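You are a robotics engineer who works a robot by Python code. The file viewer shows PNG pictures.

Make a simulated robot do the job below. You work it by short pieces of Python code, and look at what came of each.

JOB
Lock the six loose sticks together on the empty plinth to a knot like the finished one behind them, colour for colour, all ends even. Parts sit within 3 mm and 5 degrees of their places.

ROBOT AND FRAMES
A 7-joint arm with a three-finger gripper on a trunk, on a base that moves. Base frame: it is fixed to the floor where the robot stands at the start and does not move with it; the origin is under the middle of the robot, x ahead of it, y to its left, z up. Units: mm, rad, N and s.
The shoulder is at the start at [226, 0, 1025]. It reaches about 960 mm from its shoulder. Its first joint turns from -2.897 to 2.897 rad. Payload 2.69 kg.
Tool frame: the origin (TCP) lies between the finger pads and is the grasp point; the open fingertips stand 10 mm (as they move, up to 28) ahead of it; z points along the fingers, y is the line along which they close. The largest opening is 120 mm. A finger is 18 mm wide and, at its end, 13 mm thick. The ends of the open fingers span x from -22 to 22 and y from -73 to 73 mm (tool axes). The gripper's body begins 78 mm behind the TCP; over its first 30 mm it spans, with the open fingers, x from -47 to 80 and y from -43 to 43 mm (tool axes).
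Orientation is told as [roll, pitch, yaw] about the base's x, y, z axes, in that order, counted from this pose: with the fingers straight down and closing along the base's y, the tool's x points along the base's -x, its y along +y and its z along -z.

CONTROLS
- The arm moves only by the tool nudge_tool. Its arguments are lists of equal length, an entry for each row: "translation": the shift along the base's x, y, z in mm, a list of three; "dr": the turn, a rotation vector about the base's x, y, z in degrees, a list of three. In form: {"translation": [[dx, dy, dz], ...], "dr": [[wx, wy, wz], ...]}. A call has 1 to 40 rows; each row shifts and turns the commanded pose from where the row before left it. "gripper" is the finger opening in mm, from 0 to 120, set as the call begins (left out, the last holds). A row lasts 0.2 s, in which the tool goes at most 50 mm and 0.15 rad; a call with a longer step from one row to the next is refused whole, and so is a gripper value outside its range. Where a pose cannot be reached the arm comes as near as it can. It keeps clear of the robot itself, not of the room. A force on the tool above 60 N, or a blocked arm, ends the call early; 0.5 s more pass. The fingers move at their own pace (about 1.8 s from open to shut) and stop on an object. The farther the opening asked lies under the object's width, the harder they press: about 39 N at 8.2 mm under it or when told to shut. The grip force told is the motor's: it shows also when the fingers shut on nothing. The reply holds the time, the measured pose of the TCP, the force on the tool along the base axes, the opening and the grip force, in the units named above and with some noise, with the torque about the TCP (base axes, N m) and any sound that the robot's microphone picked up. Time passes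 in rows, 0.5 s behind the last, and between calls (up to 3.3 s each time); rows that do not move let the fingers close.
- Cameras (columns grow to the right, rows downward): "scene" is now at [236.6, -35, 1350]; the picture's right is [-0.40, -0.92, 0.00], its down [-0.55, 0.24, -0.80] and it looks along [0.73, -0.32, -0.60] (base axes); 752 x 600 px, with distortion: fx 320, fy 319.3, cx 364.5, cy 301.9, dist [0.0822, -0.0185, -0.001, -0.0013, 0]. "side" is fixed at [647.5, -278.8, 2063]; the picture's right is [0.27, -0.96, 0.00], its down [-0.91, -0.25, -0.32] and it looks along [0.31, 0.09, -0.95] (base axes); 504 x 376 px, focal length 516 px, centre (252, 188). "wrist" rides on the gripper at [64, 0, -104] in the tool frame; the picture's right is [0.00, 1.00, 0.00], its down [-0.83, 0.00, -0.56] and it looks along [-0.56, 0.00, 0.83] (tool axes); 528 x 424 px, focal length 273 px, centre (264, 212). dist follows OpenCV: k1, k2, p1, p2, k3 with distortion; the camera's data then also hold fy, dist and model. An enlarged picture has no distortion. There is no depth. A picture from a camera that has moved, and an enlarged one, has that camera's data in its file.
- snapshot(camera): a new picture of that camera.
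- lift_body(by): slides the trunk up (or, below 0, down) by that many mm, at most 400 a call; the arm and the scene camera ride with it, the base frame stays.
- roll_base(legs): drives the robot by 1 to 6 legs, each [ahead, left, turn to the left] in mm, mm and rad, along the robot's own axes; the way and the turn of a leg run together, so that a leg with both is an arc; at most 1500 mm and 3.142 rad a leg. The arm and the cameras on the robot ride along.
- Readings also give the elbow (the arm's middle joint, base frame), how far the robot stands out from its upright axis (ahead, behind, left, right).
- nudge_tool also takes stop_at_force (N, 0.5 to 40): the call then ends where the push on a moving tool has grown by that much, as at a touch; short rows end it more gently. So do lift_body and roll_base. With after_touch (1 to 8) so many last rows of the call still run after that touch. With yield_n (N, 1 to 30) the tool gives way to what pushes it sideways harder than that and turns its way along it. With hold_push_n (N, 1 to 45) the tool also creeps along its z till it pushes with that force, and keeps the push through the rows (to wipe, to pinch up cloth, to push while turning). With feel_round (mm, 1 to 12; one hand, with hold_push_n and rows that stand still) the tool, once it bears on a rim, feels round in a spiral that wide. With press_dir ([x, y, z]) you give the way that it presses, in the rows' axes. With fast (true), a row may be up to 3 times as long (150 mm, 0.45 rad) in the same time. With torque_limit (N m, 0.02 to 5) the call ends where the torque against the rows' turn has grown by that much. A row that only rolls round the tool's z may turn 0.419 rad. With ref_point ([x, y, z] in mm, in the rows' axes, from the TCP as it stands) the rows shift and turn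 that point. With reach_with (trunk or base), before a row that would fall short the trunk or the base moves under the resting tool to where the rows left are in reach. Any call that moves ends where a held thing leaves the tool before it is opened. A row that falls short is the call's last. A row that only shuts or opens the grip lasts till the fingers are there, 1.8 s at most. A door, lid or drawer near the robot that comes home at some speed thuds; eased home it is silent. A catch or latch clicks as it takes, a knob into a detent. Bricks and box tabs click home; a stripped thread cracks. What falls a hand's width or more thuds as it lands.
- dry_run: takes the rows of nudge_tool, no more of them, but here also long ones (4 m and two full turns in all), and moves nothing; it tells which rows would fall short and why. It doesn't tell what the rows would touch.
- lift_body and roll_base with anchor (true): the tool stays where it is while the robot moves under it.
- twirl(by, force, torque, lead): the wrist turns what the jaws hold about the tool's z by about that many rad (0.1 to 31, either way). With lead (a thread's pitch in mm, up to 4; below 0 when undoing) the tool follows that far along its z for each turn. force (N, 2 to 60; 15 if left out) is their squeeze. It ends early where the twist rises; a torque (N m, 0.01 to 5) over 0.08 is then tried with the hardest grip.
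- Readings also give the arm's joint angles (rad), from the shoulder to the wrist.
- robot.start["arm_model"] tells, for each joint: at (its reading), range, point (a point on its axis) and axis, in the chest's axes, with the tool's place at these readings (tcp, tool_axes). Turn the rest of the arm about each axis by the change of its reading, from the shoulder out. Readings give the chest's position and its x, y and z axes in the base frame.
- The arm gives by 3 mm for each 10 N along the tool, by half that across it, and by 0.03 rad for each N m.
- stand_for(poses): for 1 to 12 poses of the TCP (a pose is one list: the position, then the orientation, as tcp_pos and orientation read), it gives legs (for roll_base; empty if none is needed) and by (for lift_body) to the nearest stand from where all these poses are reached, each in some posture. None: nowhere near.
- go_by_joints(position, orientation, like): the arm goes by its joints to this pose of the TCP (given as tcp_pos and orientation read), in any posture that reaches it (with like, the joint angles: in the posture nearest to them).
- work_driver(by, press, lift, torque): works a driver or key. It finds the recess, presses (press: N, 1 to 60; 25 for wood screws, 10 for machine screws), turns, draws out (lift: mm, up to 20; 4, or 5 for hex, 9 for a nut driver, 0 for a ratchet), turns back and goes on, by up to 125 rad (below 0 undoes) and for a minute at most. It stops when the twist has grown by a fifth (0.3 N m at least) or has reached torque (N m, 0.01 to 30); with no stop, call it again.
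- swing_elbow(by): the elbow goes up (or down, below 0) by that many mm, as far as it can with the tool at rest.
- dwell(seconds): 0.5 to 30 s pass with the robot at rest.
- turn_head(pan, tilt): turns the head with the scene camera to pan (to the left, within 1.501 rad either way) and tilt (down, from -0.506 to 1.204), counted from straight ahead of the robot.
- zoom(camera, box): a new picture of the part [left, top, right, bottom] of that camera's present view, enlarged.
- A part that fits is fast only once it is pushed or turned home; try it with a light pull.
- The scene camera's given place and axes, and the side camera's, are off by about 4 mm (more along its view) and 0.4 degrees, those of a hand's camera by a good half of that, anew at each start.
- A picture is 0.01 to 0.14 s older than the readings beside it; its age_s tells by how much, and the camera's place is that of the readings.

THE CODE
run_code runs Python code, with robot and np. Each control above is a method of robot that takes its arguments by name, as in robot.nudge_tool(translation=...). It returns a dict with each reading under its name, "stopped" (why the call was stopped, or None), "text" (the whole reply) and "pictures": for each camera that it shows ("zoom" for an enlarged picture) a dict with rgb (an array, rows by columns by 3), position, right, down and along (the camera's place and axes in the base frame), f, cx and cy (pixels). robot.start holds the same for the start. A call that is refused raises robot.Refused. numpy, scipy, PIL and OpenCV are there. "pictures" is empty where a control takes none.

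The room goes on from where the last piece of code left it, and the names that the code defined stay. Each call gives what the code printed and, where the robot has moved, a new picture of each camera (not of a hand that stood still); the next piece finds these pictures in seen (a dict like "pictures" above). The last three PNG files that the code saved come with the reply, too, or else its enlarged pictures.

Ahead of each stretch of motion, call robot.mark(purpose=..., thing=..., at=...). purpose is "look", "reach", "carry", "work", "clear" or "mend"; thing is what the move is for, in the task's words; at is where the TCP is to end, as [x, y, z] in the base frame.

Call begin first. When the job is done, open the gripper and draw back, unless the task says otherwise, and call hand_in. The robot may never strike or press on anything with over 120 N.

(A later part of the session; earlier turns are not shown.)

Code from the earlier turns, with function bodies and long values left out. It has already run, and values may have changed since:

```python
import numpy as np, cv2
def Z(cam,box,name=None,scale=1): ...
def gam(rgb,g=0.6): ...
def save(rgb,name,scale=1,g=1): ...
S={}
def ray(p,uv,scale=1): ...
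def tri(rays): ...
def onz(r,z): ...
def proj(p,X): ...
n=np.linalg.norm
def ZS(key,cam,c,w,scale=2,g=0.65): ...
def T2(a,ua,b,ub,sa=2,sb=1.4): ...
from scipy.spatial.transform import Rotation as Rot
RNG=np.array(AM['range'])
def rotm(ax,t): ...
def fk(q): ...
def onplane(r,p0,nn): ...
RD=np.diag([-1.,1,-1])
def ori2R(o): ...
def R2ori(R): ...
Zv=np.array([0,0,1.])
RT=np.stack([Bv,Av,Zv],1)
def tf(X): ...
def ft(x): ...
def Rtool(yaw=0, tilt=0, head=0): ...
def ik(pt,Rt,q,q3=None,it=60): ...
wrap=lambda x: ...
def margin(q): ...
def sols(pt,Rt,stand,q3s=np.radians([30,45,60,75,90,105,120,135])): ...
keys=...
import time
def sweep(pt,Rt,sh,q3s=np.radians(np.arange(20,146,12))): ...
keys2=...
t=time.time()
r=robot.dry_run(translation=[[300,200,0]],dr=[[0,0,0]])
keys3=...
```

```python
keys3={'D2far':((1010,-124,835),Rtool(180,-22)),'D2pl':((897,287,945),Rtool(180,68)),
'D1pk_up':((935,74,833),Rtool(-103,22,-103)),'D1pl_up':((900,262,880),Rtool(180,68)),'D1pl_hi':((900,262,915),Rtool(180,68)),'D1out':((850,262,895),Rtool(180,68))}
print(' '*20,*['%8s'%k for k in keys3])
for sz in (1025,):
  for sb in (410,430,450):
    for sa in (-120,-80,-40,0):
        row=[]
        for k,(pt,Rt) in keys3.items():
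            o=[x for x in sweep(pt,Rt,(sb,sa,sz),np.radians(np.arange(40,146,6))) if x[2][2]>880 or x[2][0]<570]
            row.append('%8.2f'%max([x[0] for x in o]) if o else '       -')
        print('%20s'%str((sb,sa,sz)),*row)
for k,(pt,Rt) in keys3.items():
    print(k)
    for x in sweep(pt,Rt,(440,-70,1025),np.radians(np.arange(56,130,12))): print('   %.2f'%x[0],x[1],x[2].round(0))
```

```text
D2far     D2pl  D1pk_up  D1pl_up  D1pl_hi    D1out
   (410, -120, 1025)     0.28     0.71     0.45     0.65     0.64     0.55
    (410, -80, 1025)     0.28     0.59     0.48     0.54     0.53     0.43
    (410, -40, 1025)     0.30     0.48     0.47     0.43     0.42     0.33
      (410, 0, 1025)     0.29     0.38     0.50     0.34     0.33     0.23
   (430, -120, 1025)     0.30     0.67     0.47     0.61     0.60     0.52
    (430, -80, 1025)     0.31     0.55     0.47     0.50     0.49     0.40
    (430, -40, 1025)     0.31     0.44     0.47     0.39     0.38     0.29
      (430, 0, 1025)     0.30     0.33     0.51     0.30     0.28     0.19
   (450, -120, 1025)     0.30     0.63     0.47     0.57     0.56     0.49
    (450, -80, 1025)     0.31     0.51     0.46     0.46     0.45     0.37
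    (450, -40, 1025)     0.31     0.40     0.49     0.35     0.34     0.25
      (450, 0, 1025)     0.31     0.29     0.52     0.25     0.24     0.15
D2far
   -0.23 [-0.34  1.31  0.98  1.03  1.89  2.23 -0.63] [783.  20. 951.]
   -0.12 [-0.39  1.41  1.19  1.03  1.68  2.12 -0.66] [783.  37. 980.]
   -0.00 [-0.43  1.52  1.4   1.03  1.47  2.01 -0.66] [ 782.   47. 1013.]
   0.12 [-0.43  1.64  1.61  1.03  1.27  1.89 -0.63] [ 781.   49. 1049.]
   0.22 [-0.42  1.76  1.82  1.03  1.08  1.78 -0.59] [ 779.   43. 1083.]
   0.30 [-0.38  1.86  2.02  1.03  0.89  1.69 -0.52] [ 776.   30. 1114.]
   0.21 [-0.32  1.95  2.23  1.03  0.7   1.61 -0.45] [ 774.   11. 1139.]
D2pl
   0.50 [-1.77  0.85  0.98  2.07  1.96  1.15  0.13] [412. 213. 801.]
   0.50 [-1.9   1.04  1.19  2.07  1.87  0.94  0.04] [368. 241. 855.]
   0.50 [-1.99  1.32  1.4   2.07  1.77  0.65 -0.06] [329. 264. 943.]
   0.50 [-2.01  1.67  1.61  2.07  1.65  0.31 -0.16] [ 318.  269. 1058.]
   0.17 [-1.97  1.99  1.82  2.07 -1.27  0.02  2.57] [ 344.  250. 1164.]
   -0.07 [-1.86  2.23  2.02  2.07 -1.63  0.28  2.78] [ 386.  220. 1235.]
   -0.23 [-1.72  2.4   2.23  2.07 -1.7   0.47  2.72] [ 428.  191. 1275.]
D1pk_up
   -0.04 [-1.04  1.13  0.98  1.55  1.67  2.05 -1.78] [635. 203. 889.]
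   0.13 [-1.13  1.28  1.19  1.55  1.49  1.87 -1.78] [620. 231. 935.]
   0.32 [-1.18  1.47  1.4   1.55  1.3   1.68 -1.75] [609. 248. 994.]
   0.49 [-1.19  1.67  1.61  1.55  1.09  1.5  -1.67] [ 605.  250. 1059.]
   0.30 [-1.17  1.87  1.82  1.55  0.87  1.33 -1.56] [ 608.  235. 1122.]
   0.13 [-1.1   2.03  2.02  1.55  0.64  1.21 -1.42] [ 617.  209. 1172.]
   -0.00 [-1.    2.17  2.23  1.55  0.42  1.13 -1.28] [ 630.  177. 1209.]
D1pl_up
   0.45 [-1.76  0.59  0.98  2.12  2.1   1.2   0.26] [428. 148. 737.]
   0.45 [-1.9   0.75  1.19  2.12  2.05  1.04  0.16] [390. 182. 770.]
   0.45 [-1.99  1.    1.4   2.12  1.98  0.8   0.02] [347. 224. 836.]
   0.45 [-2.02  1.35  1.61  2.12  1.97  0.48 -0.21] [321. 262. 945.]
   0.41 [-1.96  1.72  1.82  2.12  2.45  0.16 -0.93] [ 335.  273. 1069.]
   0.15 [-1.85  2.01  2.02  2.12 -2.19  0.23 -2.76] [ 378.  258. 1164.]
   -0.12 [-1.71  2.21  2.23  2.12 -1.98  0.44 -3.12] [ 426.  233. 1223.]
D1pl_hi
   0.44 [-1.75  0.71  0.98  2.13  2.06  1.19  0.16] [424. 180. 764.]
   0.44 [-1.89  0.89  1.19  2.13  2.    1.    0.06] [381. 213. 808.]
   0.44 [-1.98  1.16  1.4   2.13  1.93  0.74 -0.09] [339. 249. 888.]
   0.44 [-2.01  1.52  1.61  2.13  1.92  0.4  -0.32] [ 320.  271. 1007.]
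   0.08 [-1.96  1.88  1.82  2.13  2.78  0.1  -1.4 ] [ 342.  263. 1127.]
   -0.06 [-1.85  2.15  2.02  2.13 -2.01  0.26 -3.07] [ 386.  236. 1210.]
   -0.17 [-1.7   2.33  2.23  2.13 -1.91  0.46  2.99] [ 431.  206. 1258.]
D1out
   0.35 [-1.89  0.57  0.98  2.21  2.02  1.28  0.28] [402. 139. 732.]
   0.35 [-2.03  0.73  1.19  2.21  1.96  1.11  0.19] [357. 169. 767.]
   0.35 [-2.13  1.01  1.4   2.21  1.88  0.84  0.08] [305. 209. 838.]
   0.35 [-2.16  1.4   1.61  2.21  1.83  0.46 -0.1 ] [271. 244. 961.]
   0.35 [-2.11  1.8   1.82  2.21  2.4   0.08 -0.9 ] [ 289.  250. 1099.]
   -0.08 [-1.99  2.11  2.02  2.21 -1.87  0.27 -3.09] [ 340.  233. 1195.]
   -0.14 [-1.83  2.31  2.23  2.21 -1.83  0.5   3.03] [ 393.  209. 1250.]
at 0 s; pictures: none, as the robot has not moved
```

```python
src='''
import numpy as np, cv2
from scipy.spatial.transform import Rotation as Rot
from scipy.ndimage import map_coordinates, gaussian_filter
from PIL import Image
def grid(kind,D):
    W,L,NL,ND,NN=D['W']/2,D['L']/2,D['NL']/2,D['ND'],D['NN']/2
    if kind=='key': return [np.array([-L,L]),np.array([-W,W]),np.array([-W,W])],np.ones((1,1,1),bool)
    if kind=='notch':
        o=np.ones((3,1,2),bool);o[1,0,1]=0
        return [np.array([-L,-NL,NL,L]),np.array([-W,W]),np.array([-W,W-ND,W])],o
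    if kind=='yel':
        o=np.ones((5,2,2),bool);o[1:4,1,:]=0;o[2,:,1]=0
        return [np.array([-L,-NL,-NN,NN,NL,L]),np.array([-W,W-ND,W]),np.array([-W,W-ND,W])],o
    if kind=='plinth':  # x=B, y=A, z=0 at the rim
        sb,sa,ob,oa,h=D['SB']/2,D['SA']/2,D['OB']/2,D['OA']/2,D['H']
        o=np.ones((3,3,1),bool);o[1,1,0]=0
        return [np.array([-ob,-sb,sb,ob]),np.array([-oa,-sa,sa,oa]),np.array([-h,0.])],o
_E={}
def edges(kind,D):
    g,o=grid(kind,D)
    if kind not in _E:
        op=np.pad(o,1);E=[]
        for ax in range(3):
            a1,a2=[i for i in range(3) if i!=ax]
            for j in range(len(g[a1])):
                for k in range(len(g[a2])):
                    run=None
                    for i in range(len(g[ax])):
                        ok=False
                        if i<len(g[ax])-1:
                            c=[]
                            for dj in (0,1):
                                for dk in (0,1):
                                    ix=[0,0,0];ix[ax]=i+1;ix[a1]=j+dj;ix[a2]=k+dk;c.append(op[tuple(ix)])
                            ok=sum(c) in (1,3)
                        if ok and run is None: run=i
                        if not ok and run is not None:
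                            p=[0,0,0];p[ax]=run;p[a1]=j;p[a2]=k;q=list(p);q[ax]=i;E.append((p,q));run=None
        _E[kind]=np.array(E)
    E=_E[kind]
    return np.stack([g[a][E[:,:,a]] for a in range(3)],-1)
def boxes(kind,D):
    g,o=grid(kind,D)
    return [(np.array([g[0][i],g[1][j],g[2][k]]),np.array([g[0][i+1],g[1][j+1],g[2][k+1]])) for i,j,k in zip(*np.nonzero(o))]
def hidden(X,c,occ):
    h=np.zeros(len(X),bool)
    for R,t,bs in occ:
        Xl=(X-t)@R;cl=(c-t)@R;d=cl-Xl;ln=np.linalg.norm(d,axis=1,keepdims=True);d=d/ln;d[np.abs(d)<1e-9]=1e-9
        for lo,hi in bs:
            t1=(lo-Xl)/d;t2=(hi-Xl)/d
            a=np.maximum(np.minimum(t1,t2).max(1),0);b=np.minimum(np.maximum(t1,t2).min(1),ln[:,0])
            h|=(b-a>0.25)
    return h
def camR(p):
    R=np.stack([p['right'],p['down'],p['along']],1).astype(float);U,_,V=np.linalg.svd(R);return U@V
def prj(p,R,c,X):
    Y=(X-c)@R
    return np.stack([Y[:,0]/Y[:,2]*p['f']+p['cx']-0.5,Y[:,1]/Y[:,2]*p['f']+p['cy']-0.5],1)
def prep(p):
    if 'g' not in p:
        im=(p['rgb']/255.)**0.6*255
        p['g']=np.stack([gaussian_filter(im[:,:,i],0.9) for i in range(3)],0)
    return p['g']
def search(p,uv,nn,rad,thr):
    g=prep(p);s=np.arange(-rad-2,rad+2.01,0.5);tt=np.stack([-nn[:,1],nn[:,0]],1)
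    k=np.arange(-3,3.1,1.5)
    Q=uv[:,None,None,:]+s[None,:,None,None]*nn[:,None,None,:]+k[None,None,:,None]*tt[:,None,None,:]
    pr=np.stack([map_coordinates(g[i],[Q[...,1],Q[...,0]],order=1,mode='nearest').mean(2) for i in range(3)],-1)
    G=np.linalg.norm(pr[:,2:]-pr[:,:-2],axis=-1);ss=s[1:-1]
    pk=np.zeros_like(G,bool);pk[:,1:-1]=(G[:,1:-1]>=G[:,:-2])&(G[:,1:-1]>G[:,2:])
    sc=G*pk*np.exp(-0.5*(ss/(0.7*rad))**2)*(np.abs(ss)<=rad)
    i=np.clip(sc.argmax(1),1,len(ss)-2);r=np.arange(len(i))
    a,b,c=G[r,i-1],G[r,i],G[r,i+1]
    off=ss[i]+0.5*np.clip(0.5*(a-c)/np.minimum(a-2*b+c,-1e-6),-1,1)
    return off,(b>thr)&(sc.max(1)>0),b
def samples(p,cam,objs,name,D,extra=(),step=7):
    R,c=cam;kind,Ro,to=objs[name];E=edges(kind,D);H,W=p['rgb'].shape[:2]
    occ=[(r,t,boxes(k,D)) for k,r,t in objs.values()]+list(extra)
    ei=[];ts=[]
    for i,(a,b) in enumerate(E):
        X=np.array([Ro@a+to,Ro@b+to])
        if ((X-c)@R[:,2]).min()<15: continue
        l=np.linalg.norm(np.diff(prj(p,R,c,X),axis=0))
        if l<12: continue
        m=min(int(l/step),60,max(2,int(np.linalg.norm(a-b)/1.2)));mg=max(4/l,0.8/np.linalg.norm(a-b))
        ts+=list(np.linspace(mg,1-mg,max(m,2)));ei+=[i]*max(m,2)
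    if not ei: return np.zeros(0,int),np.zeros(0),np.zeros((0,2)),np.zeros((0,2))
    ei=np.array(ei);ts=np.array(ts)
    X=(E[ei,0]*(1-ts[:,None])+E[ei,1]*ts[:,None])@Ro.T+to
    dX=(E[ei,1]-E[ei,0])@Ro.T;dX/=np.linalg.norm(dX,axis=1,keepdims=True)
    uv=prj(p,R,c,X);d=prj(p,R,c,X+0.5*dX)-uv;d/=np.linalg.norm(d,axis=1,keepdims=True);nn=np.stack([d[:,1],-d[:,0]],1)
    ok=(uv[:,0]>5)&(uv[:,0]<W-6)&(uv[:,1]>5)&(uv[:,1]<H-6)
    ok[ok]&=~hidden(X[ok],c,occ)
    if 'mask' in p: ok[ok]&=p['mask'][uv[ok,1].astype(int),uv[ok,0].astype(int)]
    return ei[ok],ts[ok],uv[ok],nn[ok]
def fit(model,x0,sig,views,rads=(14,9,6,4,3,3),thr=3.0,spx=0.7,verbose=True,xinit=None):
    # model(x)->(objs,D,cams) ; views: list of (picture, cam key, [object names], extra occluders)
    x=np.array(x0 if xinit is None else xinit,float);x0=np.array(x0,float);sig=np.array(sig,float)
    for rad in rads:
        objs,D,cams=model(x);M=[]
        for p,ck,names,ex in views:
            for nm in names:
                ei,ts,uv,nn=samples(p,cams[ck],objs,nm,D,ex)
                if len(ei)==0: continue
                off,ok,st=search(p,uv,nn,rad,thr)
                if ok.sum()==0: continue
                cnt=np.bincount(ei[ok])[ei[ok]]
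                w=np.minimum(1,st[ok]/10)**0.5/np.sqrt(1+cnt/6.)
                M.append((p,ck,nm,ei[ok],ts[ok],(uv+off[:,None]*nn)[ok],nn[ok],w))
        def res(x):
            objs,D,cams=model(x);out=[];EE={}
            for p,ck,nm,ei,ts,m,nn,w in M:
                kind,Ro,to=objs[nm]
                if kind not in EE: EE[kind]=edges(kind,D)
                E=EE[kind];X=(E[ei,0]*(1-ts[:,None])+E[ei,1]*ts[:,None])@Ro.T+to
                out.append(((prj(p,*cams[ck],X)-m)*nn).sum(1))
            return np.concatenate(out)
        w0=np.concatenate([m[-1] for m in M])/spx
        r=res(x);J=np.stack([(res(x+np.eye(len(x))[i]*1e-3)-r)/1e-3 for i in range(len(x))],1)
        dx=np.zeros(len(x))
        for it in range(8):
            rr=r+J@dx;w=w0/np.sqrt(1+(rr/max(1.0,rad/4))**2)
            A=(J*w[:,None]).T@(J*w[:,None])+np.diag(1/sig**2)
            dx=np.linalg.solve(A,-(J*w[:,None]).T@(r*w)-(x-x0)/sig**2)
        x=x+dx
    r=res(x);sd=np.sqrt(np.diag(np.linalg.inv(A)))
    if verbose: print('n',len(r),'median |r| px %.2f'%np.median(np.abs(r)))
    return x,sd,M
def overlay(p,cam,objs,D,names,fn,extra=(),scale=2,M=None,g=0.65):
    im=(255*(p['rgb']/255.)**g).astype(np.uint8);im=cv2.resize(im,None,fx=scale,fy=scale,interpolation=cv2.INTER_CUBIC)
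    for nm in names:
        ei,ts,uv,nn=samples(p,cam,objs,nm,D,extra,step=4)
        for u in uv: cv2.circle(im,tuple(int(round(v*16)) for v in (u+0.5)*scale-0.5),14,(0,255,255),-1,cv2.LINE_AA,4)
    if fn: Image.fromarray(im).save(fn+'.png')
    return im
'''
open('ef.py','w').write(src);exec(src)
def RV(v): return Rot.from_rotvec(np.radians(v)).as_matrix()
def Rz(d): return RV([0,0,d])
# everything in the table frame (b,a,z)
def cam0(p): return RT.T@camR(p),tf(p['position'])
def camd(c0,d): return c0[0]@RV(d[3:6]),c0[1]+c0[0]@np.array(d[:3])
D0=dict(W=25,L=130,NL=53,ND=13,NN=27,SB=27,SA=53,OB=45,OA=71,H=18)
def mid(*ps): return tf(np.mean(ps,0))
def ang(p,q): d=tf(q)-tf(p);return np.degrees(np.arctan2(d[1],d[0]))
Rside=RV([90,0,0]) # notch (+z) -> -y
init={'D1':('notch',[931.9,74.1],-103.4,Rside),'D2':('notch',tf([843,-463.3,0])[:2],0.3,Rside),
'R':('notch',tf([1219.9,95,0])[:2],0.1,np.eye(3)),'W':('key',tf([1102.3,-16.3,0])[:2],-90.2,np.eye(3)),
'Y1':('yel',[1142.9,88.3],-95,np.eye(3)),'Y2':('yel',tf([750.9,-270.2,0])[:2],89.7,np.eye(3))}
names=list(init);dk=list(D0)
cS=cam0(S['s_d1']);cC=cam0(S['c_a'])
def model0(x):
    D={k:D0[k]+x[i] for i,k in enumerate(dk)};o=len(dk);zt=799+x[o];o+=1;objs={}
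    for nm in names:
        kind,c,yaw,Rl=init[nm]
        objs[nm]=(kind,Rz(yaw+x[o+2])@Rl,np.array([c[0]+x[o],c[1]+x[o+1],zt+D['W']/2]));o+=3
    objs['P']=('plinth',Rz(x[o+3]),np.array([920.4+x[o],274+x[o+1],zt+32+x[o+2]]));o+=4
    return objs,D,{'S':camd(cS,x[o:o+6]),'C':camd(cC,x[o+6:o+12])}
sig=[1]*10+[10]+[5,5,3]*6+[5,5,3,2]+[3,3,5,.3,.3,.3]*2
ZS('c_r','scene',(205,275),126,1.4)
views=[(S['s_d1'],'S',['D1'],()),(S['s_y1'],'S',['Y1'],()),(S['s_y2'],'S',['Y2'],()),(S['s_r'],'S',['R'],()),(S['s_w'],'S',['W'],()),(S['s_pl'],'S',['P'],()),(S['s_d2'],'S',['D2'],()),
(S['c_a'],'C',['D1','Y1'],()),(S['c_pl'],'C',['P','W'],()),(S['c_y2'],'C',['Y2'],())]
def polymask(p,polys,scale):
    m=np.ones(p['rgb'].shape[:2],np.uint8)
    for q in polys: cv2.fillPoly(m,[np.round(np.array(q)/scale).astype(np.int32)],0)
    p['mask']=m.astype(bool)
polymask(S['s_d2'],[[(490,200),(1008,570),(1008,752),(950,752),(370,350)]],2)
polymask(S['c_y2'],[[(790,230),(1052,230),(1052,838),(560,838)]],1.4)
x,sd,M=fit(model0,np.zeros(len(sig)),sig,views)
objs,D,cams=model0(x);X0=x
print({k:round(v,2) for k,v in D.items()},sd[:11])
for k,(kind,R,t) in objs.items(): print(k,t,round(np.degrees(np.arctan2(R[1,0],R[0,0])),2))
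print(x[-12:])
overlay(S['c_a'],cams['C'],objs,D,['D1','Y1'],'o1',scale=1.5);overlay(S['s_pl'],cams['S'],objs,D,['P'],'o2');_=overlay(S['c_pl'],cams['C'],objs,D,['P','W','R'],'o3',scale=1.5)
```

```text
n 1852 median |r| px 0.26
{'W': np.float64(25.17), 'L': np.float64(130.32), 'NL': np.float64(52.97), 'ND': np.float64(13.0), 'NN': np.float64(26.63), 'SB': np.float64(26.95), 'SA': np.float64(53.01), 'OB': np.float64(44.28), 'OA': np.float64(70.53), 'H': np.float64(18.21)} [0.09 0.41 0.19 0.07 0.16 0.18 0.22 0.19 0.25 0.17 3.29]
D1 [932.68  74.38 812.51] -103.39
D2 [ 953.46 -131.81  812.51] 0.22
R [1105.56  523.95  812.51] 0.08
W [1035.44  378.33  812.51] -90.09
Y1 [1143.43   88.69  812.51] -95.0
Y2 [798.56  15.54 812.51] 89.75
P [921.12 274.64 831.58] -0.11
[-1.66  0.02 -0.21  0.    0.14  0.01 -0.39  0.46 -1.02  0.14 -0.08 -0.27]
at 0 s; pictures: o1.png, o2.png, o3.png
```

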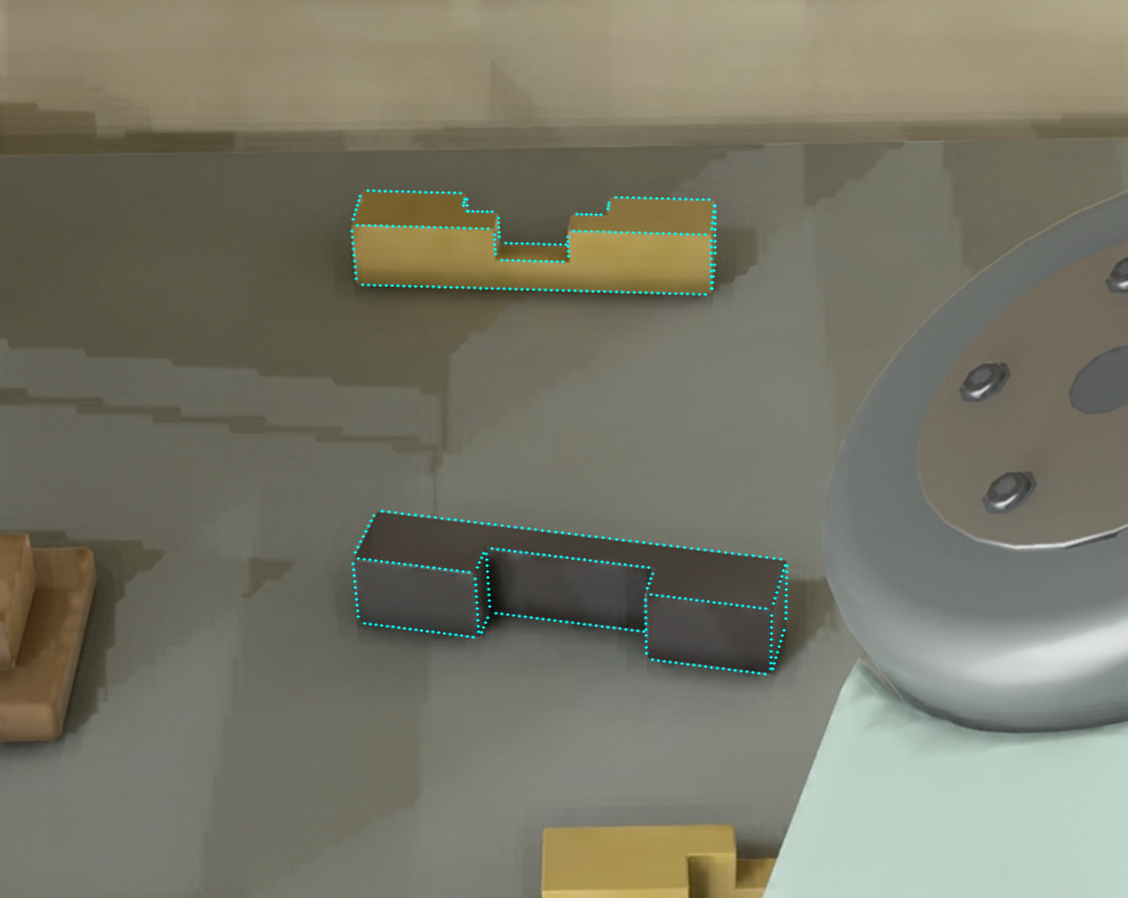

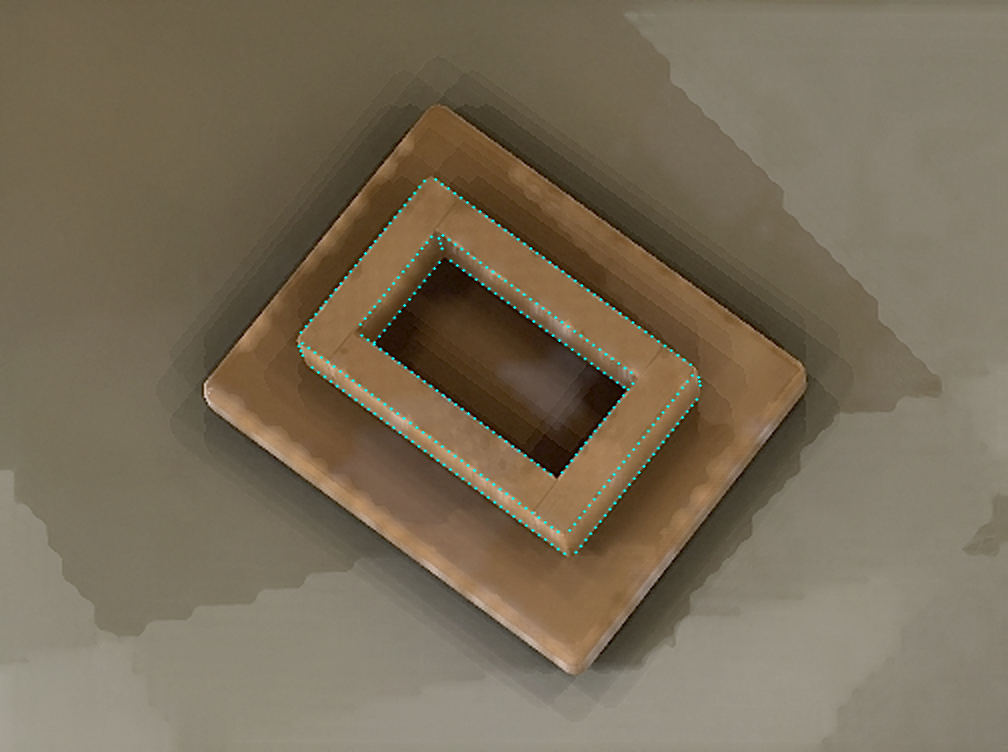

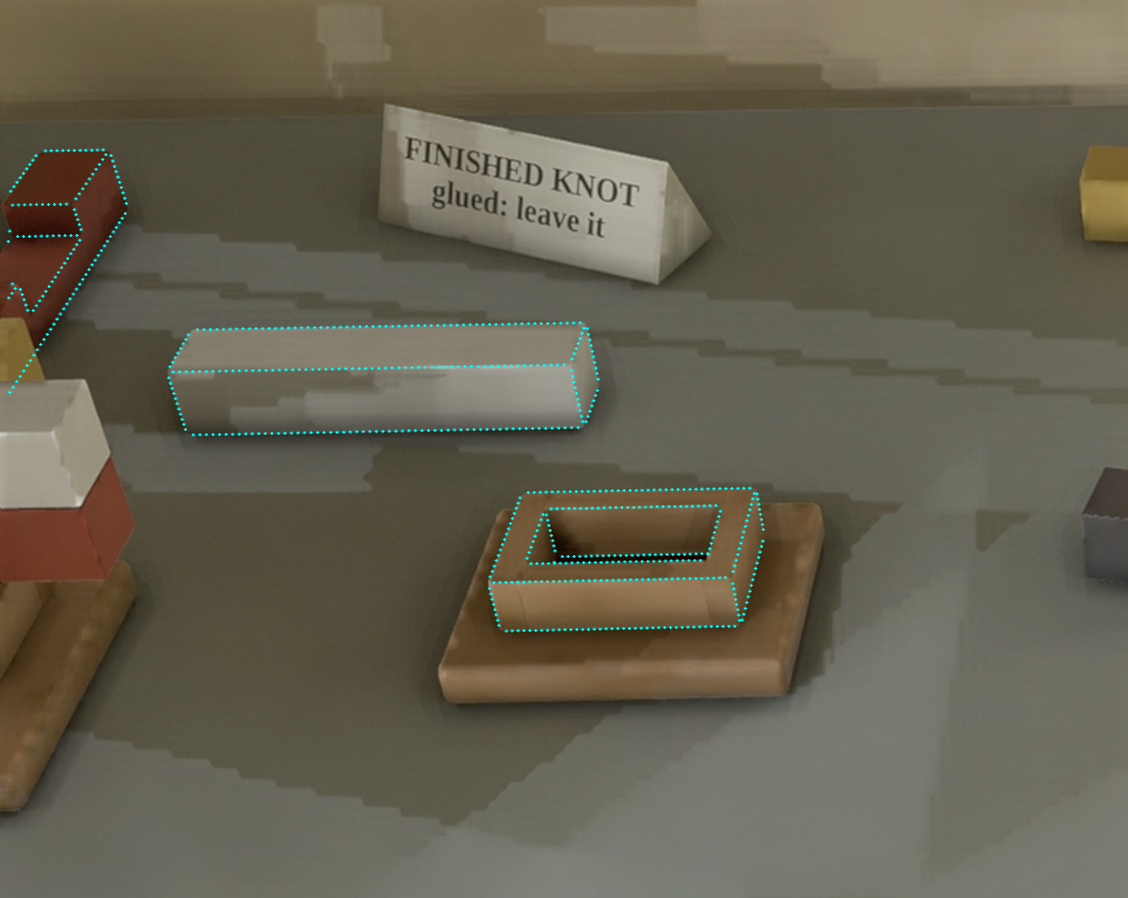

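```python
DD=dict(D);OBJ0=dict(objs);CAM0=dict(cams);ZT=799+X0[10]
def RM(x,z):
    x=np.array(x,float);z=np.array(z,float);return np.stack([x,np.cross(z,x),z],1)
# knot frame: x=B, y=A, z up, origin at the knot's middle
KN={'DL':('notch',RM([0,0,1],[0,-1,0]),[0,13,0]),'DR':('notch',RM([0,0,1],[0,1,0]),[0,-13,0]),
'R':('notch',np.eye(3),[0,0,-13]),'W':('key',np.eye(3),[0,0,13]),
'YN':('yel',Rz(-90),[-13,0,0]),'YF':('yel',Rz(90),[13,0,0]),'P':('plinth',np.eye(3),[0,0,-47])}
Xk,e=T2('s_k',(472,256),'c_k',(484,221));print(tf(Xk),e)
ck=tf(Xk)+[0,12.6,-65]
def modelk(x):
    R=Rz(90+x[0]);objs={}
    for i,(k,(kind,Rl,t)) in enumerate(KN.items()):
        objs[k]=(kind,R@Rl,ck+x[1:4]+R@(np.array(t)+x[4+3*i:7+3*i]))
    return objs,DD,CAM0
xk,sd,M=fit(modelk,np.zeros(25),[3,5,5,5]+[1]*21,[(S['s_k'],'S',list(KN),()),(S['c_k'],'C',list(KN),())])
print(ck+xk[1:4],xk[0])
for i,k in enumerate(KN): print(k,np.array(KN[k][2])+xk[4+3*i:7+3*i])
ok,_,_=modelk(xk);FIN={'F'+k:v for k,v in ok.items()}
_=overlay(S['c_k'],CAM0['C'],ok,DD,list(KN),'o1',scale=1.5);_=overlay(S['s_k'],CAM0['S'],ok,DD,list(KN),'o2')
```

```text
[888.37 457.82 945.26] [1.8 1.8]
n 1168 median |r| px 0.28
[888.74 471.21 878.71] 0.00014989633838187293
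DL [-0.22 13.25  0.34]
DR [  0.21 -12.91   0.02]
R [  0.04  -0.02 -12.49]
W [ 0.01 -0.05 12.72]
YN [-13.14  -0.01  -0.36]
YF [13.03 -0.02 -0.26]
P [  0.11  -0.26 -47.04]
at 0 s; pictures: o1.png, o2.png
```

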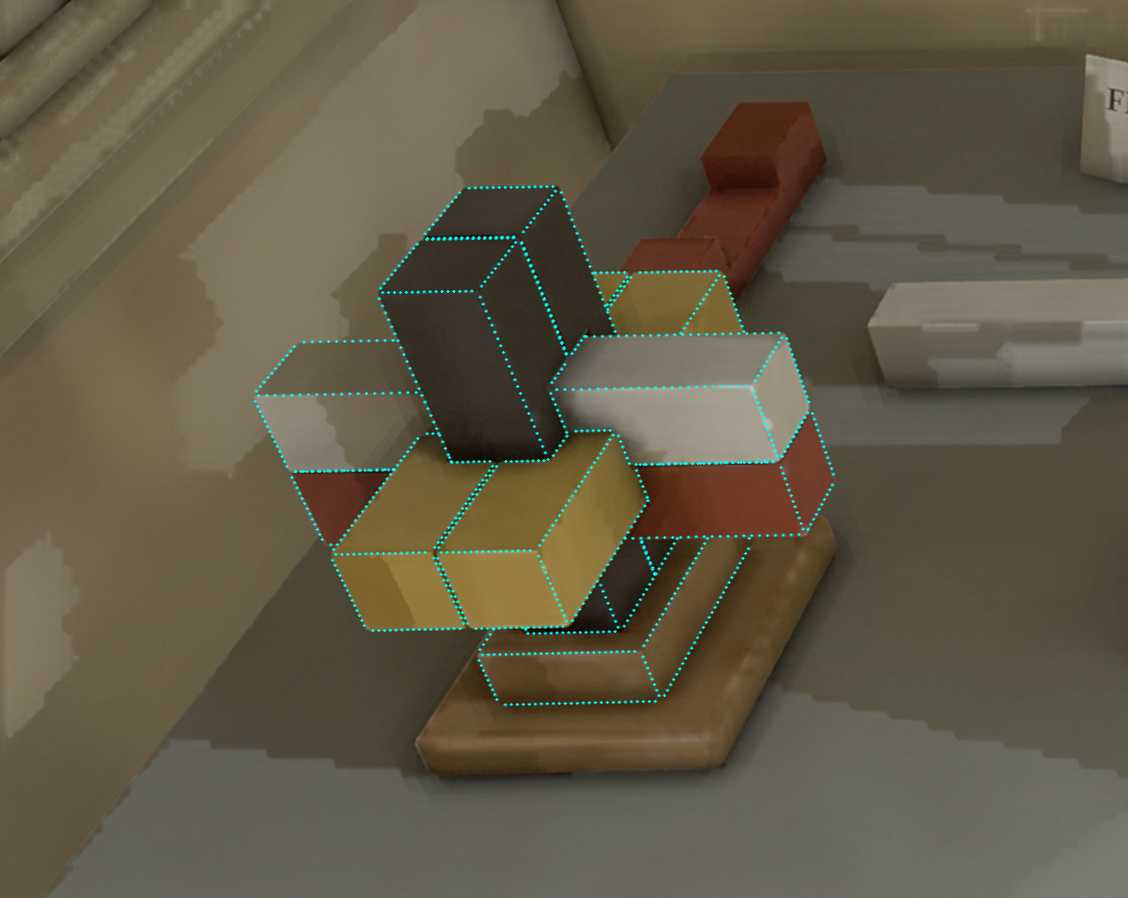

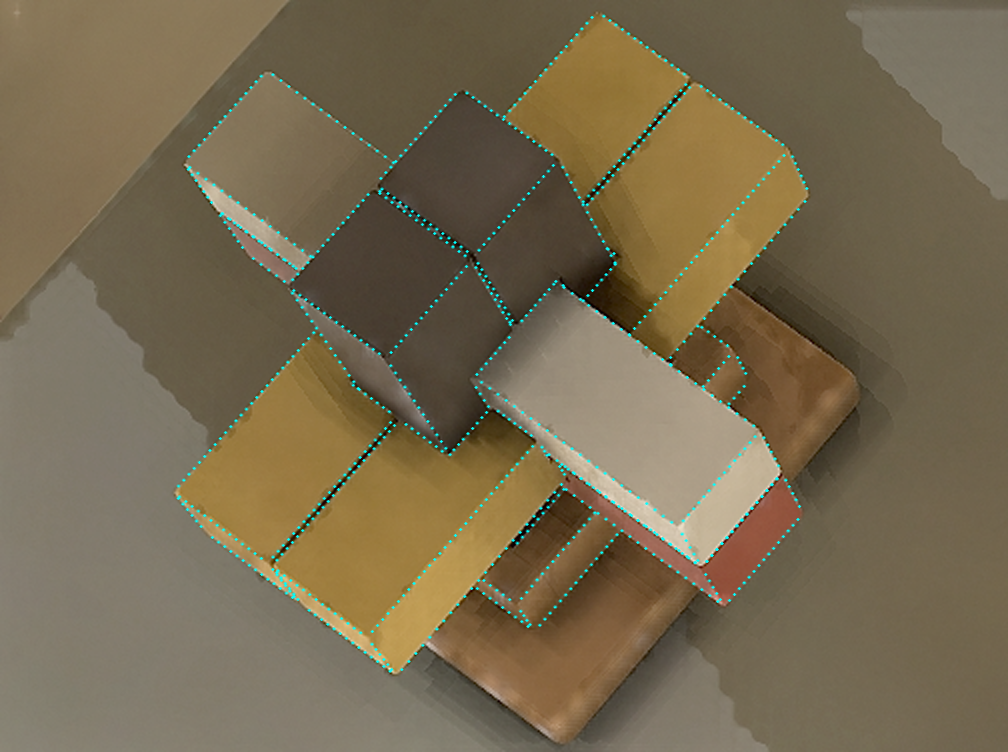

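```python
_grid=grid
def grid(kind,D):
    g,o=_grid(kind,D)
    if kind in('notch','yel'):
        g[0]=g[0].copy();g[0][1:-1]+=D.get('NO',0)
    if kind=='yel': g[2]=g[2].copy();g[2][1]-=D.get('ND2',0)
    if kind!='plinth':
        g[2]=g[2].copy();g[2][0]-=D.get('DH',0)/2;g[2][1:]+=D.get('DH',0)/2
    return g,o
vw={'D1':[('s_d1','S'),('c_a','C')],'D2':[('s_d2','S')],'R':[('s_r','S'),('c_r','C')],'W':[('s_w','S'),('c_pl','C')],'Y1':[('s_y1','S'),('c_a','C')],'Y2':[('s_y2','S'),('c_y2','C')]}
kk=['W','L','NL','ND','NN','NO','ND2','DH']
for nm,v in vw.items():
    def m1(x):
        D=dict(DD);D.update({k:DD.get(k,0)+x[i] for i,k in enumerate(kk)})
        kind,R,t=OBJ0[nm];o=dict(FIN) if nm=='R' else {}
        o[nm]=(kind,Rz(x[8])@R,t+[x[9],x[10],(x[0]+x[7])/2]);return o,D,CAM0
    x,sd,M=fit(m1,np.zeros(11),[1.5]*8+[2,2,2],[(S[a],b,[nm],()) for a,b in v],rads=(5,4,3,3),verbose=False)
    print(nm,{k:(round(float(m1(x)[1][k]),2),round(float(sd[i]),2)) for i,k in enumerate(kk)})
```

```text
D1 {'W': (24.58, 0.19), 'L': (130.18, 0.15), 'NL': (52.93, 0.17), 'ND': (13.2, 0.12), 'NN': (26.63, 1.5), 'NO': (-0.21, 0.11), 'ND2': (0.0, 1.5), 'DH': (0.83, 0.24)}
D2 {'W': (24.65, 0.8), 'L': (130.44, 0.23), 'NL': (52.71, 0.27), 'ND': (13.12, 0.2), 'NN': (26.63, 1.5), 'NO': (0.03, 0.18), 'ND2': (0.0, 1.5), 'DH': (0.88, 0.84)}
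R {'W': (25.26, 0.11), 'L': (130.28, 0.2), 'NL': (53.31, 0.2), 'ND': (12.92, 0.2), 'NN': (26.63, 1.5), 'NO': (0.07, 0.14), 'ND2': (0.0, 1.5), 'DH': (-0.7, 0.22)}
W {'W': (25.12, 0.15), 'L': (130.24, 0.15), 'NL': (52.97, 1.5), 'ND': (13.0, 1.5), 'NN': (26.63, 1.5), 'NO': (0.0, 1.5), 'ND2': (0.0, 1.5), 'DH': (0.02, 0.24)}
Y1 {'W': (25.09, 0.13), 'L': (130.37, 0.14), 'NL': (52.79, 0.22), 'ND': (13.03, 0.15), 'NN': (26.81, 0.21), 'NO': (0.02, 0.11), 'ND2': (-0.08, 0.27), 'DH': (0.03, 0.19)}
Y2 {'W': (25.22, 0.1), 'L': (130.5, 0.17), 'NL': (52.75, 0.19), 'ND': (12.93, 0.11), 'NN': (26.48, 0.2), 'NO': (0.04, 0.11), 'ND2': (0.06, 0.28), 'DH': (-0.09, 0.19)}
at 0 s; pictures: none, as the robot has not moved
```

```python
ST={}
def upd(r):
    global ST
    ST=r
    return r
def pose(r=None):
    r=r or ST
    return tf(r['tcp_pos']),RT.T@ori2R(r['orientation'])
def show(r=None):
    r=r or ST;p,R=pose(r)
    print('t',r['clock'],'tcp(b,a,z)',p,'F',tf(r['ft_force']),'gap',r['finger_gap'],'grip',r['finger_force'],'stopped',r['stopped'])
    print('  q',np.array(r['joint angles']),'elbow',tf(r['elbow']).round(0),'chest z',r['chest position'][2])
d=ft([430,-50,0])-np.array([226,-1,0])
robot.mark(purpose='reach',thing='dark stick under the beam',at=[float(v) for v in np.array(robot.start['tcp_pos'])+d])
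r=upd(robot.roll_base(legs=[[float(d[0]),float(d[1]),0.0]]))
print(r['text']);show()
```

```text
clock: 2.0
tcp_pos: [400.0, -632.1, 1025.2]
orientation: [0.002, 0.002, -0.003]
ft_force: [0.3, -1.1, -0.2]
moment: [0.04, 0.04, 0.01]
finger_gap: 120.0
finger_force: 0.0
joint angles: [0.609, 1.745, 1.072, 1.843, 1.241, 1.99, 0.574]
elbow: [651.7, -425.6, 1105.1]
trunk travel left (down, up): [-602.0, 11.0]
robot x, y, heading: [161.5, -198.3, -0.002]
stands out: [570.0, 306.0, 306.0, 513.0]
chest position: [284.5, -201.5, 1024.8]
chest axes: [[1.0, -0.0033, -0.0012], [0.0033, 1.0, 0.0011], [0.0012, -0.0011, 1.0]]
head pan, tilt: [-0.41, 0.646]
t 2.0 tcp(b,a,z) [ 599.96 -446.77 1025.2 ] F [ 0.67 -0.92 -0.2 ] gap 120.0 grip 0.0 stopped None
  q [0.61 1.75 1.07 1.84 1.24 1.99 0.57] elbow [ 761. -164. 1105.] chest z 1024.8
at 2 s; pictures: scene, wrist, side
```

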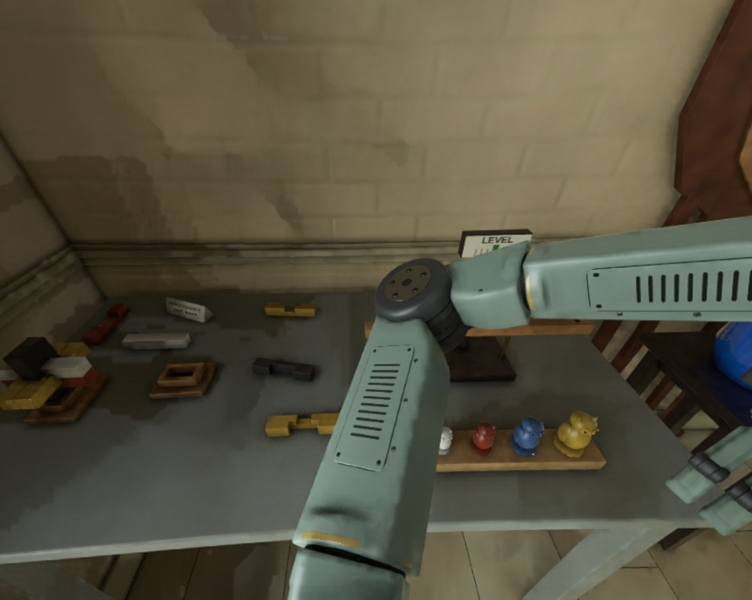

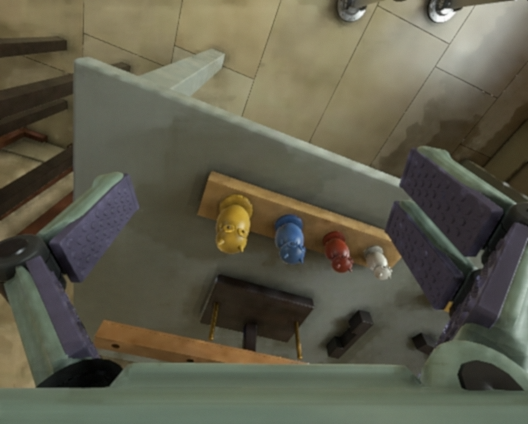

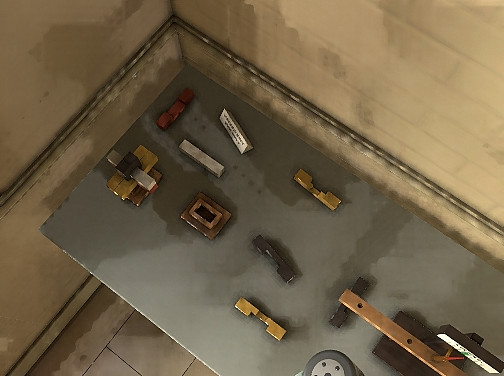

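```python
for i in range(4):
    r=robot.snapshot(camera='wrist');p=r['pictures']['wrist'];print(list(r.keys()),p['position'],p['along'])
print(r['text'])
ZS('c_be','scene',(375,330),126,1.4)
ZS('w_d2','wrist',(348,333),88,2)
ZS('w_be','wrist',(220,325),260,2)
print(S['c_be']['position'],S['w_d2']['position'])
```

```text
['stopped', 'text', 'taken', 'pictures'] [ 335.7 -631.5 1129.8] [ 0.55  0.   -0.83]
['stopped', 'text', 'taken', 'pictures'] [ 335.7 -631.5 1129.8] [ 0.55  0.   -0.83]
['stopped', 'text', 'taken', 'pictures'] [ 335.7 -631.5 1129.8] [ 0.55  0.   -0.83]
['stopped', 'text', 'taken', 'pictures'] [ 335.7 -631.5 1129.8] [ 0.55  0.   -0.83]
taken
[ 396.  -236.6 1349.6] [ 335.7 -631.5 1129.8]
at 2 s; pictures: c_be.png, w_d2.png, w_be.png
```

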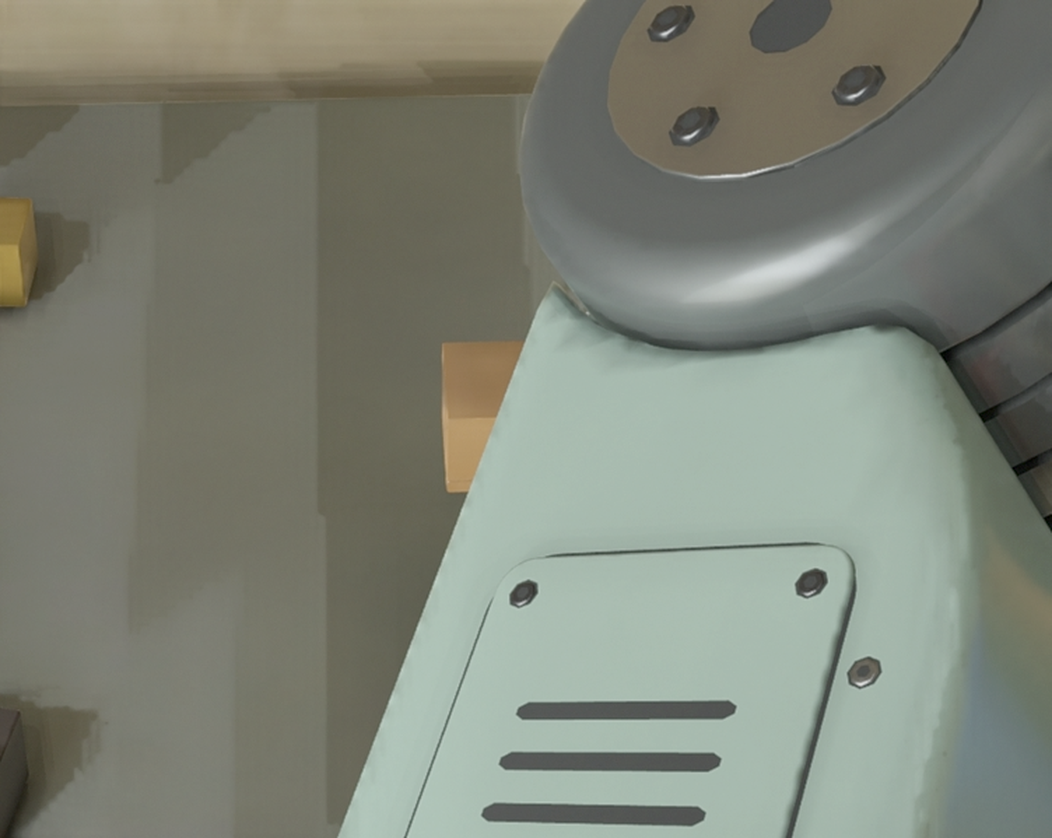

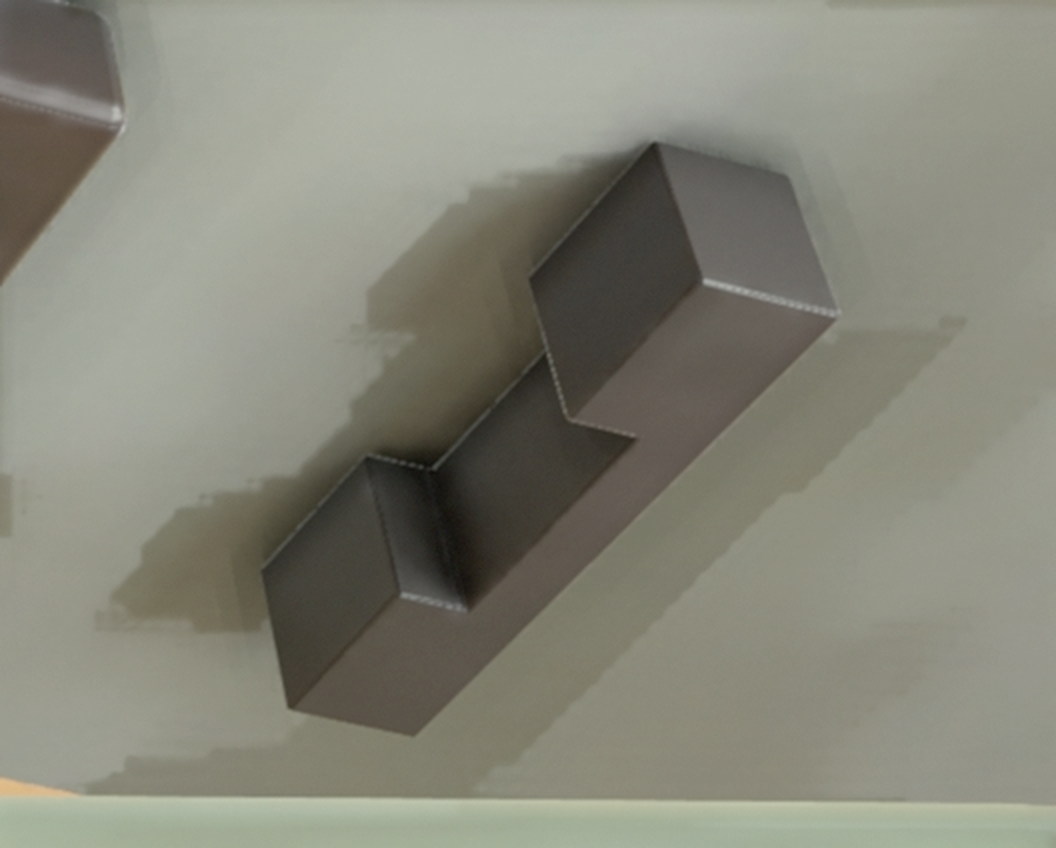

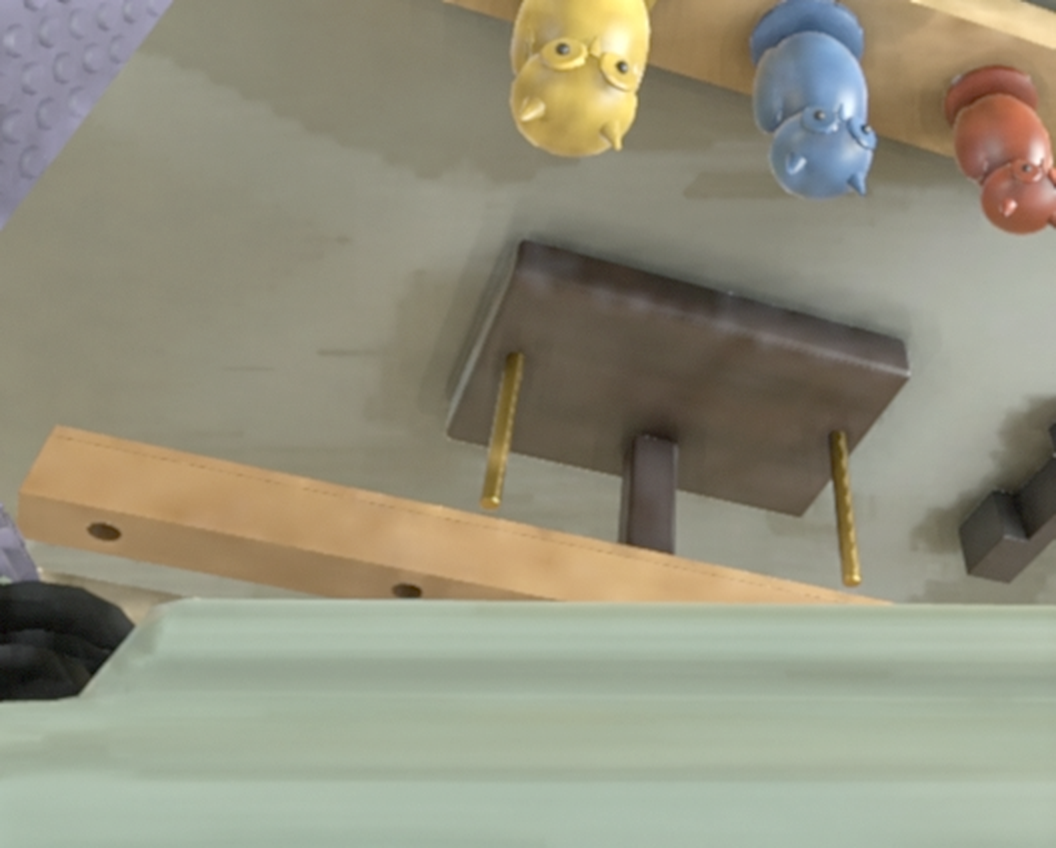

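```python
for nm,a,b in [('far top',(175,288),(443,343)),('near top',(135,340),(443,418)),('near bot',(129,348),(448,491))]:
    X,e=T2('s_bal',a,'c_be',b);print(nm,tf(X),e)
X,e=T2('s_bal',(690,527),'c_bal',(433,18));print('sign',tf(X))
for r_,p_ in [(robot.start,robot.start['pictures']['wrist']),(ST,seen['wrist'])]:
    t_,R_=pose(r_);Rc,c=cam0(p_);print(R_.T@(c-t_),np.degrees(Rot.from_matrix(R_.T@Rc).as_rotvec()))
from scipy.spatial.transform import Slerp
from scipy.interpolate import PchipInterpolator
def rows_from(ps,Rs):
    tr=[];dr=[]
    for i in range(1,len(ps)):
        tr.append([float(v) for v in RT@(ps[i]-ps[i-1])]);dr.append([float(v) for v in RT@np.degrees(Rot.from_matrix(Rs[i]@Rs[i-1].T).as_rotvec())])
    return tr,dr
def path(wps,vmax=45,wmax=0.14,ease=True,nmin=1):
    # wps: list of (pos,R) in the table frame, first is the start. Smooth curve through them.
    Pp=np.array([w[0] for w in wps],float);Rr=Rot.from_matrix(np.array([w[1] for w in wps]))
    seg=[max(n(Pp[i+1]-Pp[i])/vmax,(Rr[i+1]*Rr[i].inv()).magnitude()/wmax,1e-3) for i in range(len(wps)-1)]
    s=np.r_[0,np.cumsum(seg)];fp=PchipInterpolator(s,Pp) if len(wps)>2 else (lambda u:Pp[0]+np.outer(u/s[-1],Pp[1]-Pp[0]));fr=Slerp(s,Rr)
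    u=np.linspace(0,s[-1],600);pp=fp(u);rr=fr(u)
    c=np.r_[0,np.cumsum(np.maximum(n(np.diff(pp,axis=0),axis=1)/vmax,(rr[1:]*rr[:-1].inv()).magnitude()/wmax))]
    N=max(nmin,int(np.ceil(c[-1]+(1.5 if ease and c[-1]>2 else 0))));w=np.ones(N)
    if ease and c[-1]>2: w[0]=0.55;w[-1]=0.3;w[-2]=0.65
    uu=np.interp(np.r_[0,np.cumsum(w)]/w.sum()*c[-1],c,u);uu[-1]=s[-1]
    return fp(uu),fr(uu).as_matrix()
p0,R0_=pose()
Rg=Rtool(180.2,-22)
wps=[(p0,R0_),([690,-230,1015],Rtool(55,0)),([860,30,990],Rtool(120,-5)),([1020,0,935],Rtool(170,-18)),([1035,-131.6,880],Rg)]
ps,Rs=path(wps);tr,dr=rows_from(ps,Rs);print(len(tr));print(ps.round(0))
print(robot.dry_run(translation=tr,dr=dr)['text'])
```

```text
far top [ 954.26 -102.15  922.9 ] [0.8 0.8]
near top [ 926.78 -100.7   922.96] [0.9 0.9]
near bot [ 927.28 -101.99  898.64] [0.9 0.9]
sign [ 949.28 -272.22 1110.08]
[  65.3   -1.  -103.7] [-26.61 -26.32  86.96]
[  64.51    0.62 -104.47] [-26.43 -26.27  86.92]
25
[[ 600. -447. 1025.]
 [ 608. -424. 1024.]
 [ 623. -382. 1023.]
 [ 640. -341. 1021.]
 [ 657. -301. 1019.]
 [ 675. -260. 1017.]
 [ 694. -221. 1014.]
 [ 713. -182. 1012.]
 [ 732. -142. 1010.]
 [ 751. -102. 1007.]
 [ 771.  -63. 1005.]
 [ 792.  -28. 1002.]
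 [ 813.    1.  999.]
 [ 835.   21.  995.]
 [ 857.   30.  991.]
 [ 881.   29.  986.]
 [ 910.   28.  979.]
 [ 940.   24.  972.]
 [ 969.   19.  963.]
 [ 994.   13.  953.]
 [1013.    6.  943.]
 [1024.  -11.  927.]
 [1031.  -51.  910.]
 [1034.  -92.  894.]
 [1035. -119.  885.]
 [1035. -132.  880.]]
every row is in reach
at 2 s; pictures: scene, wrist, side
```

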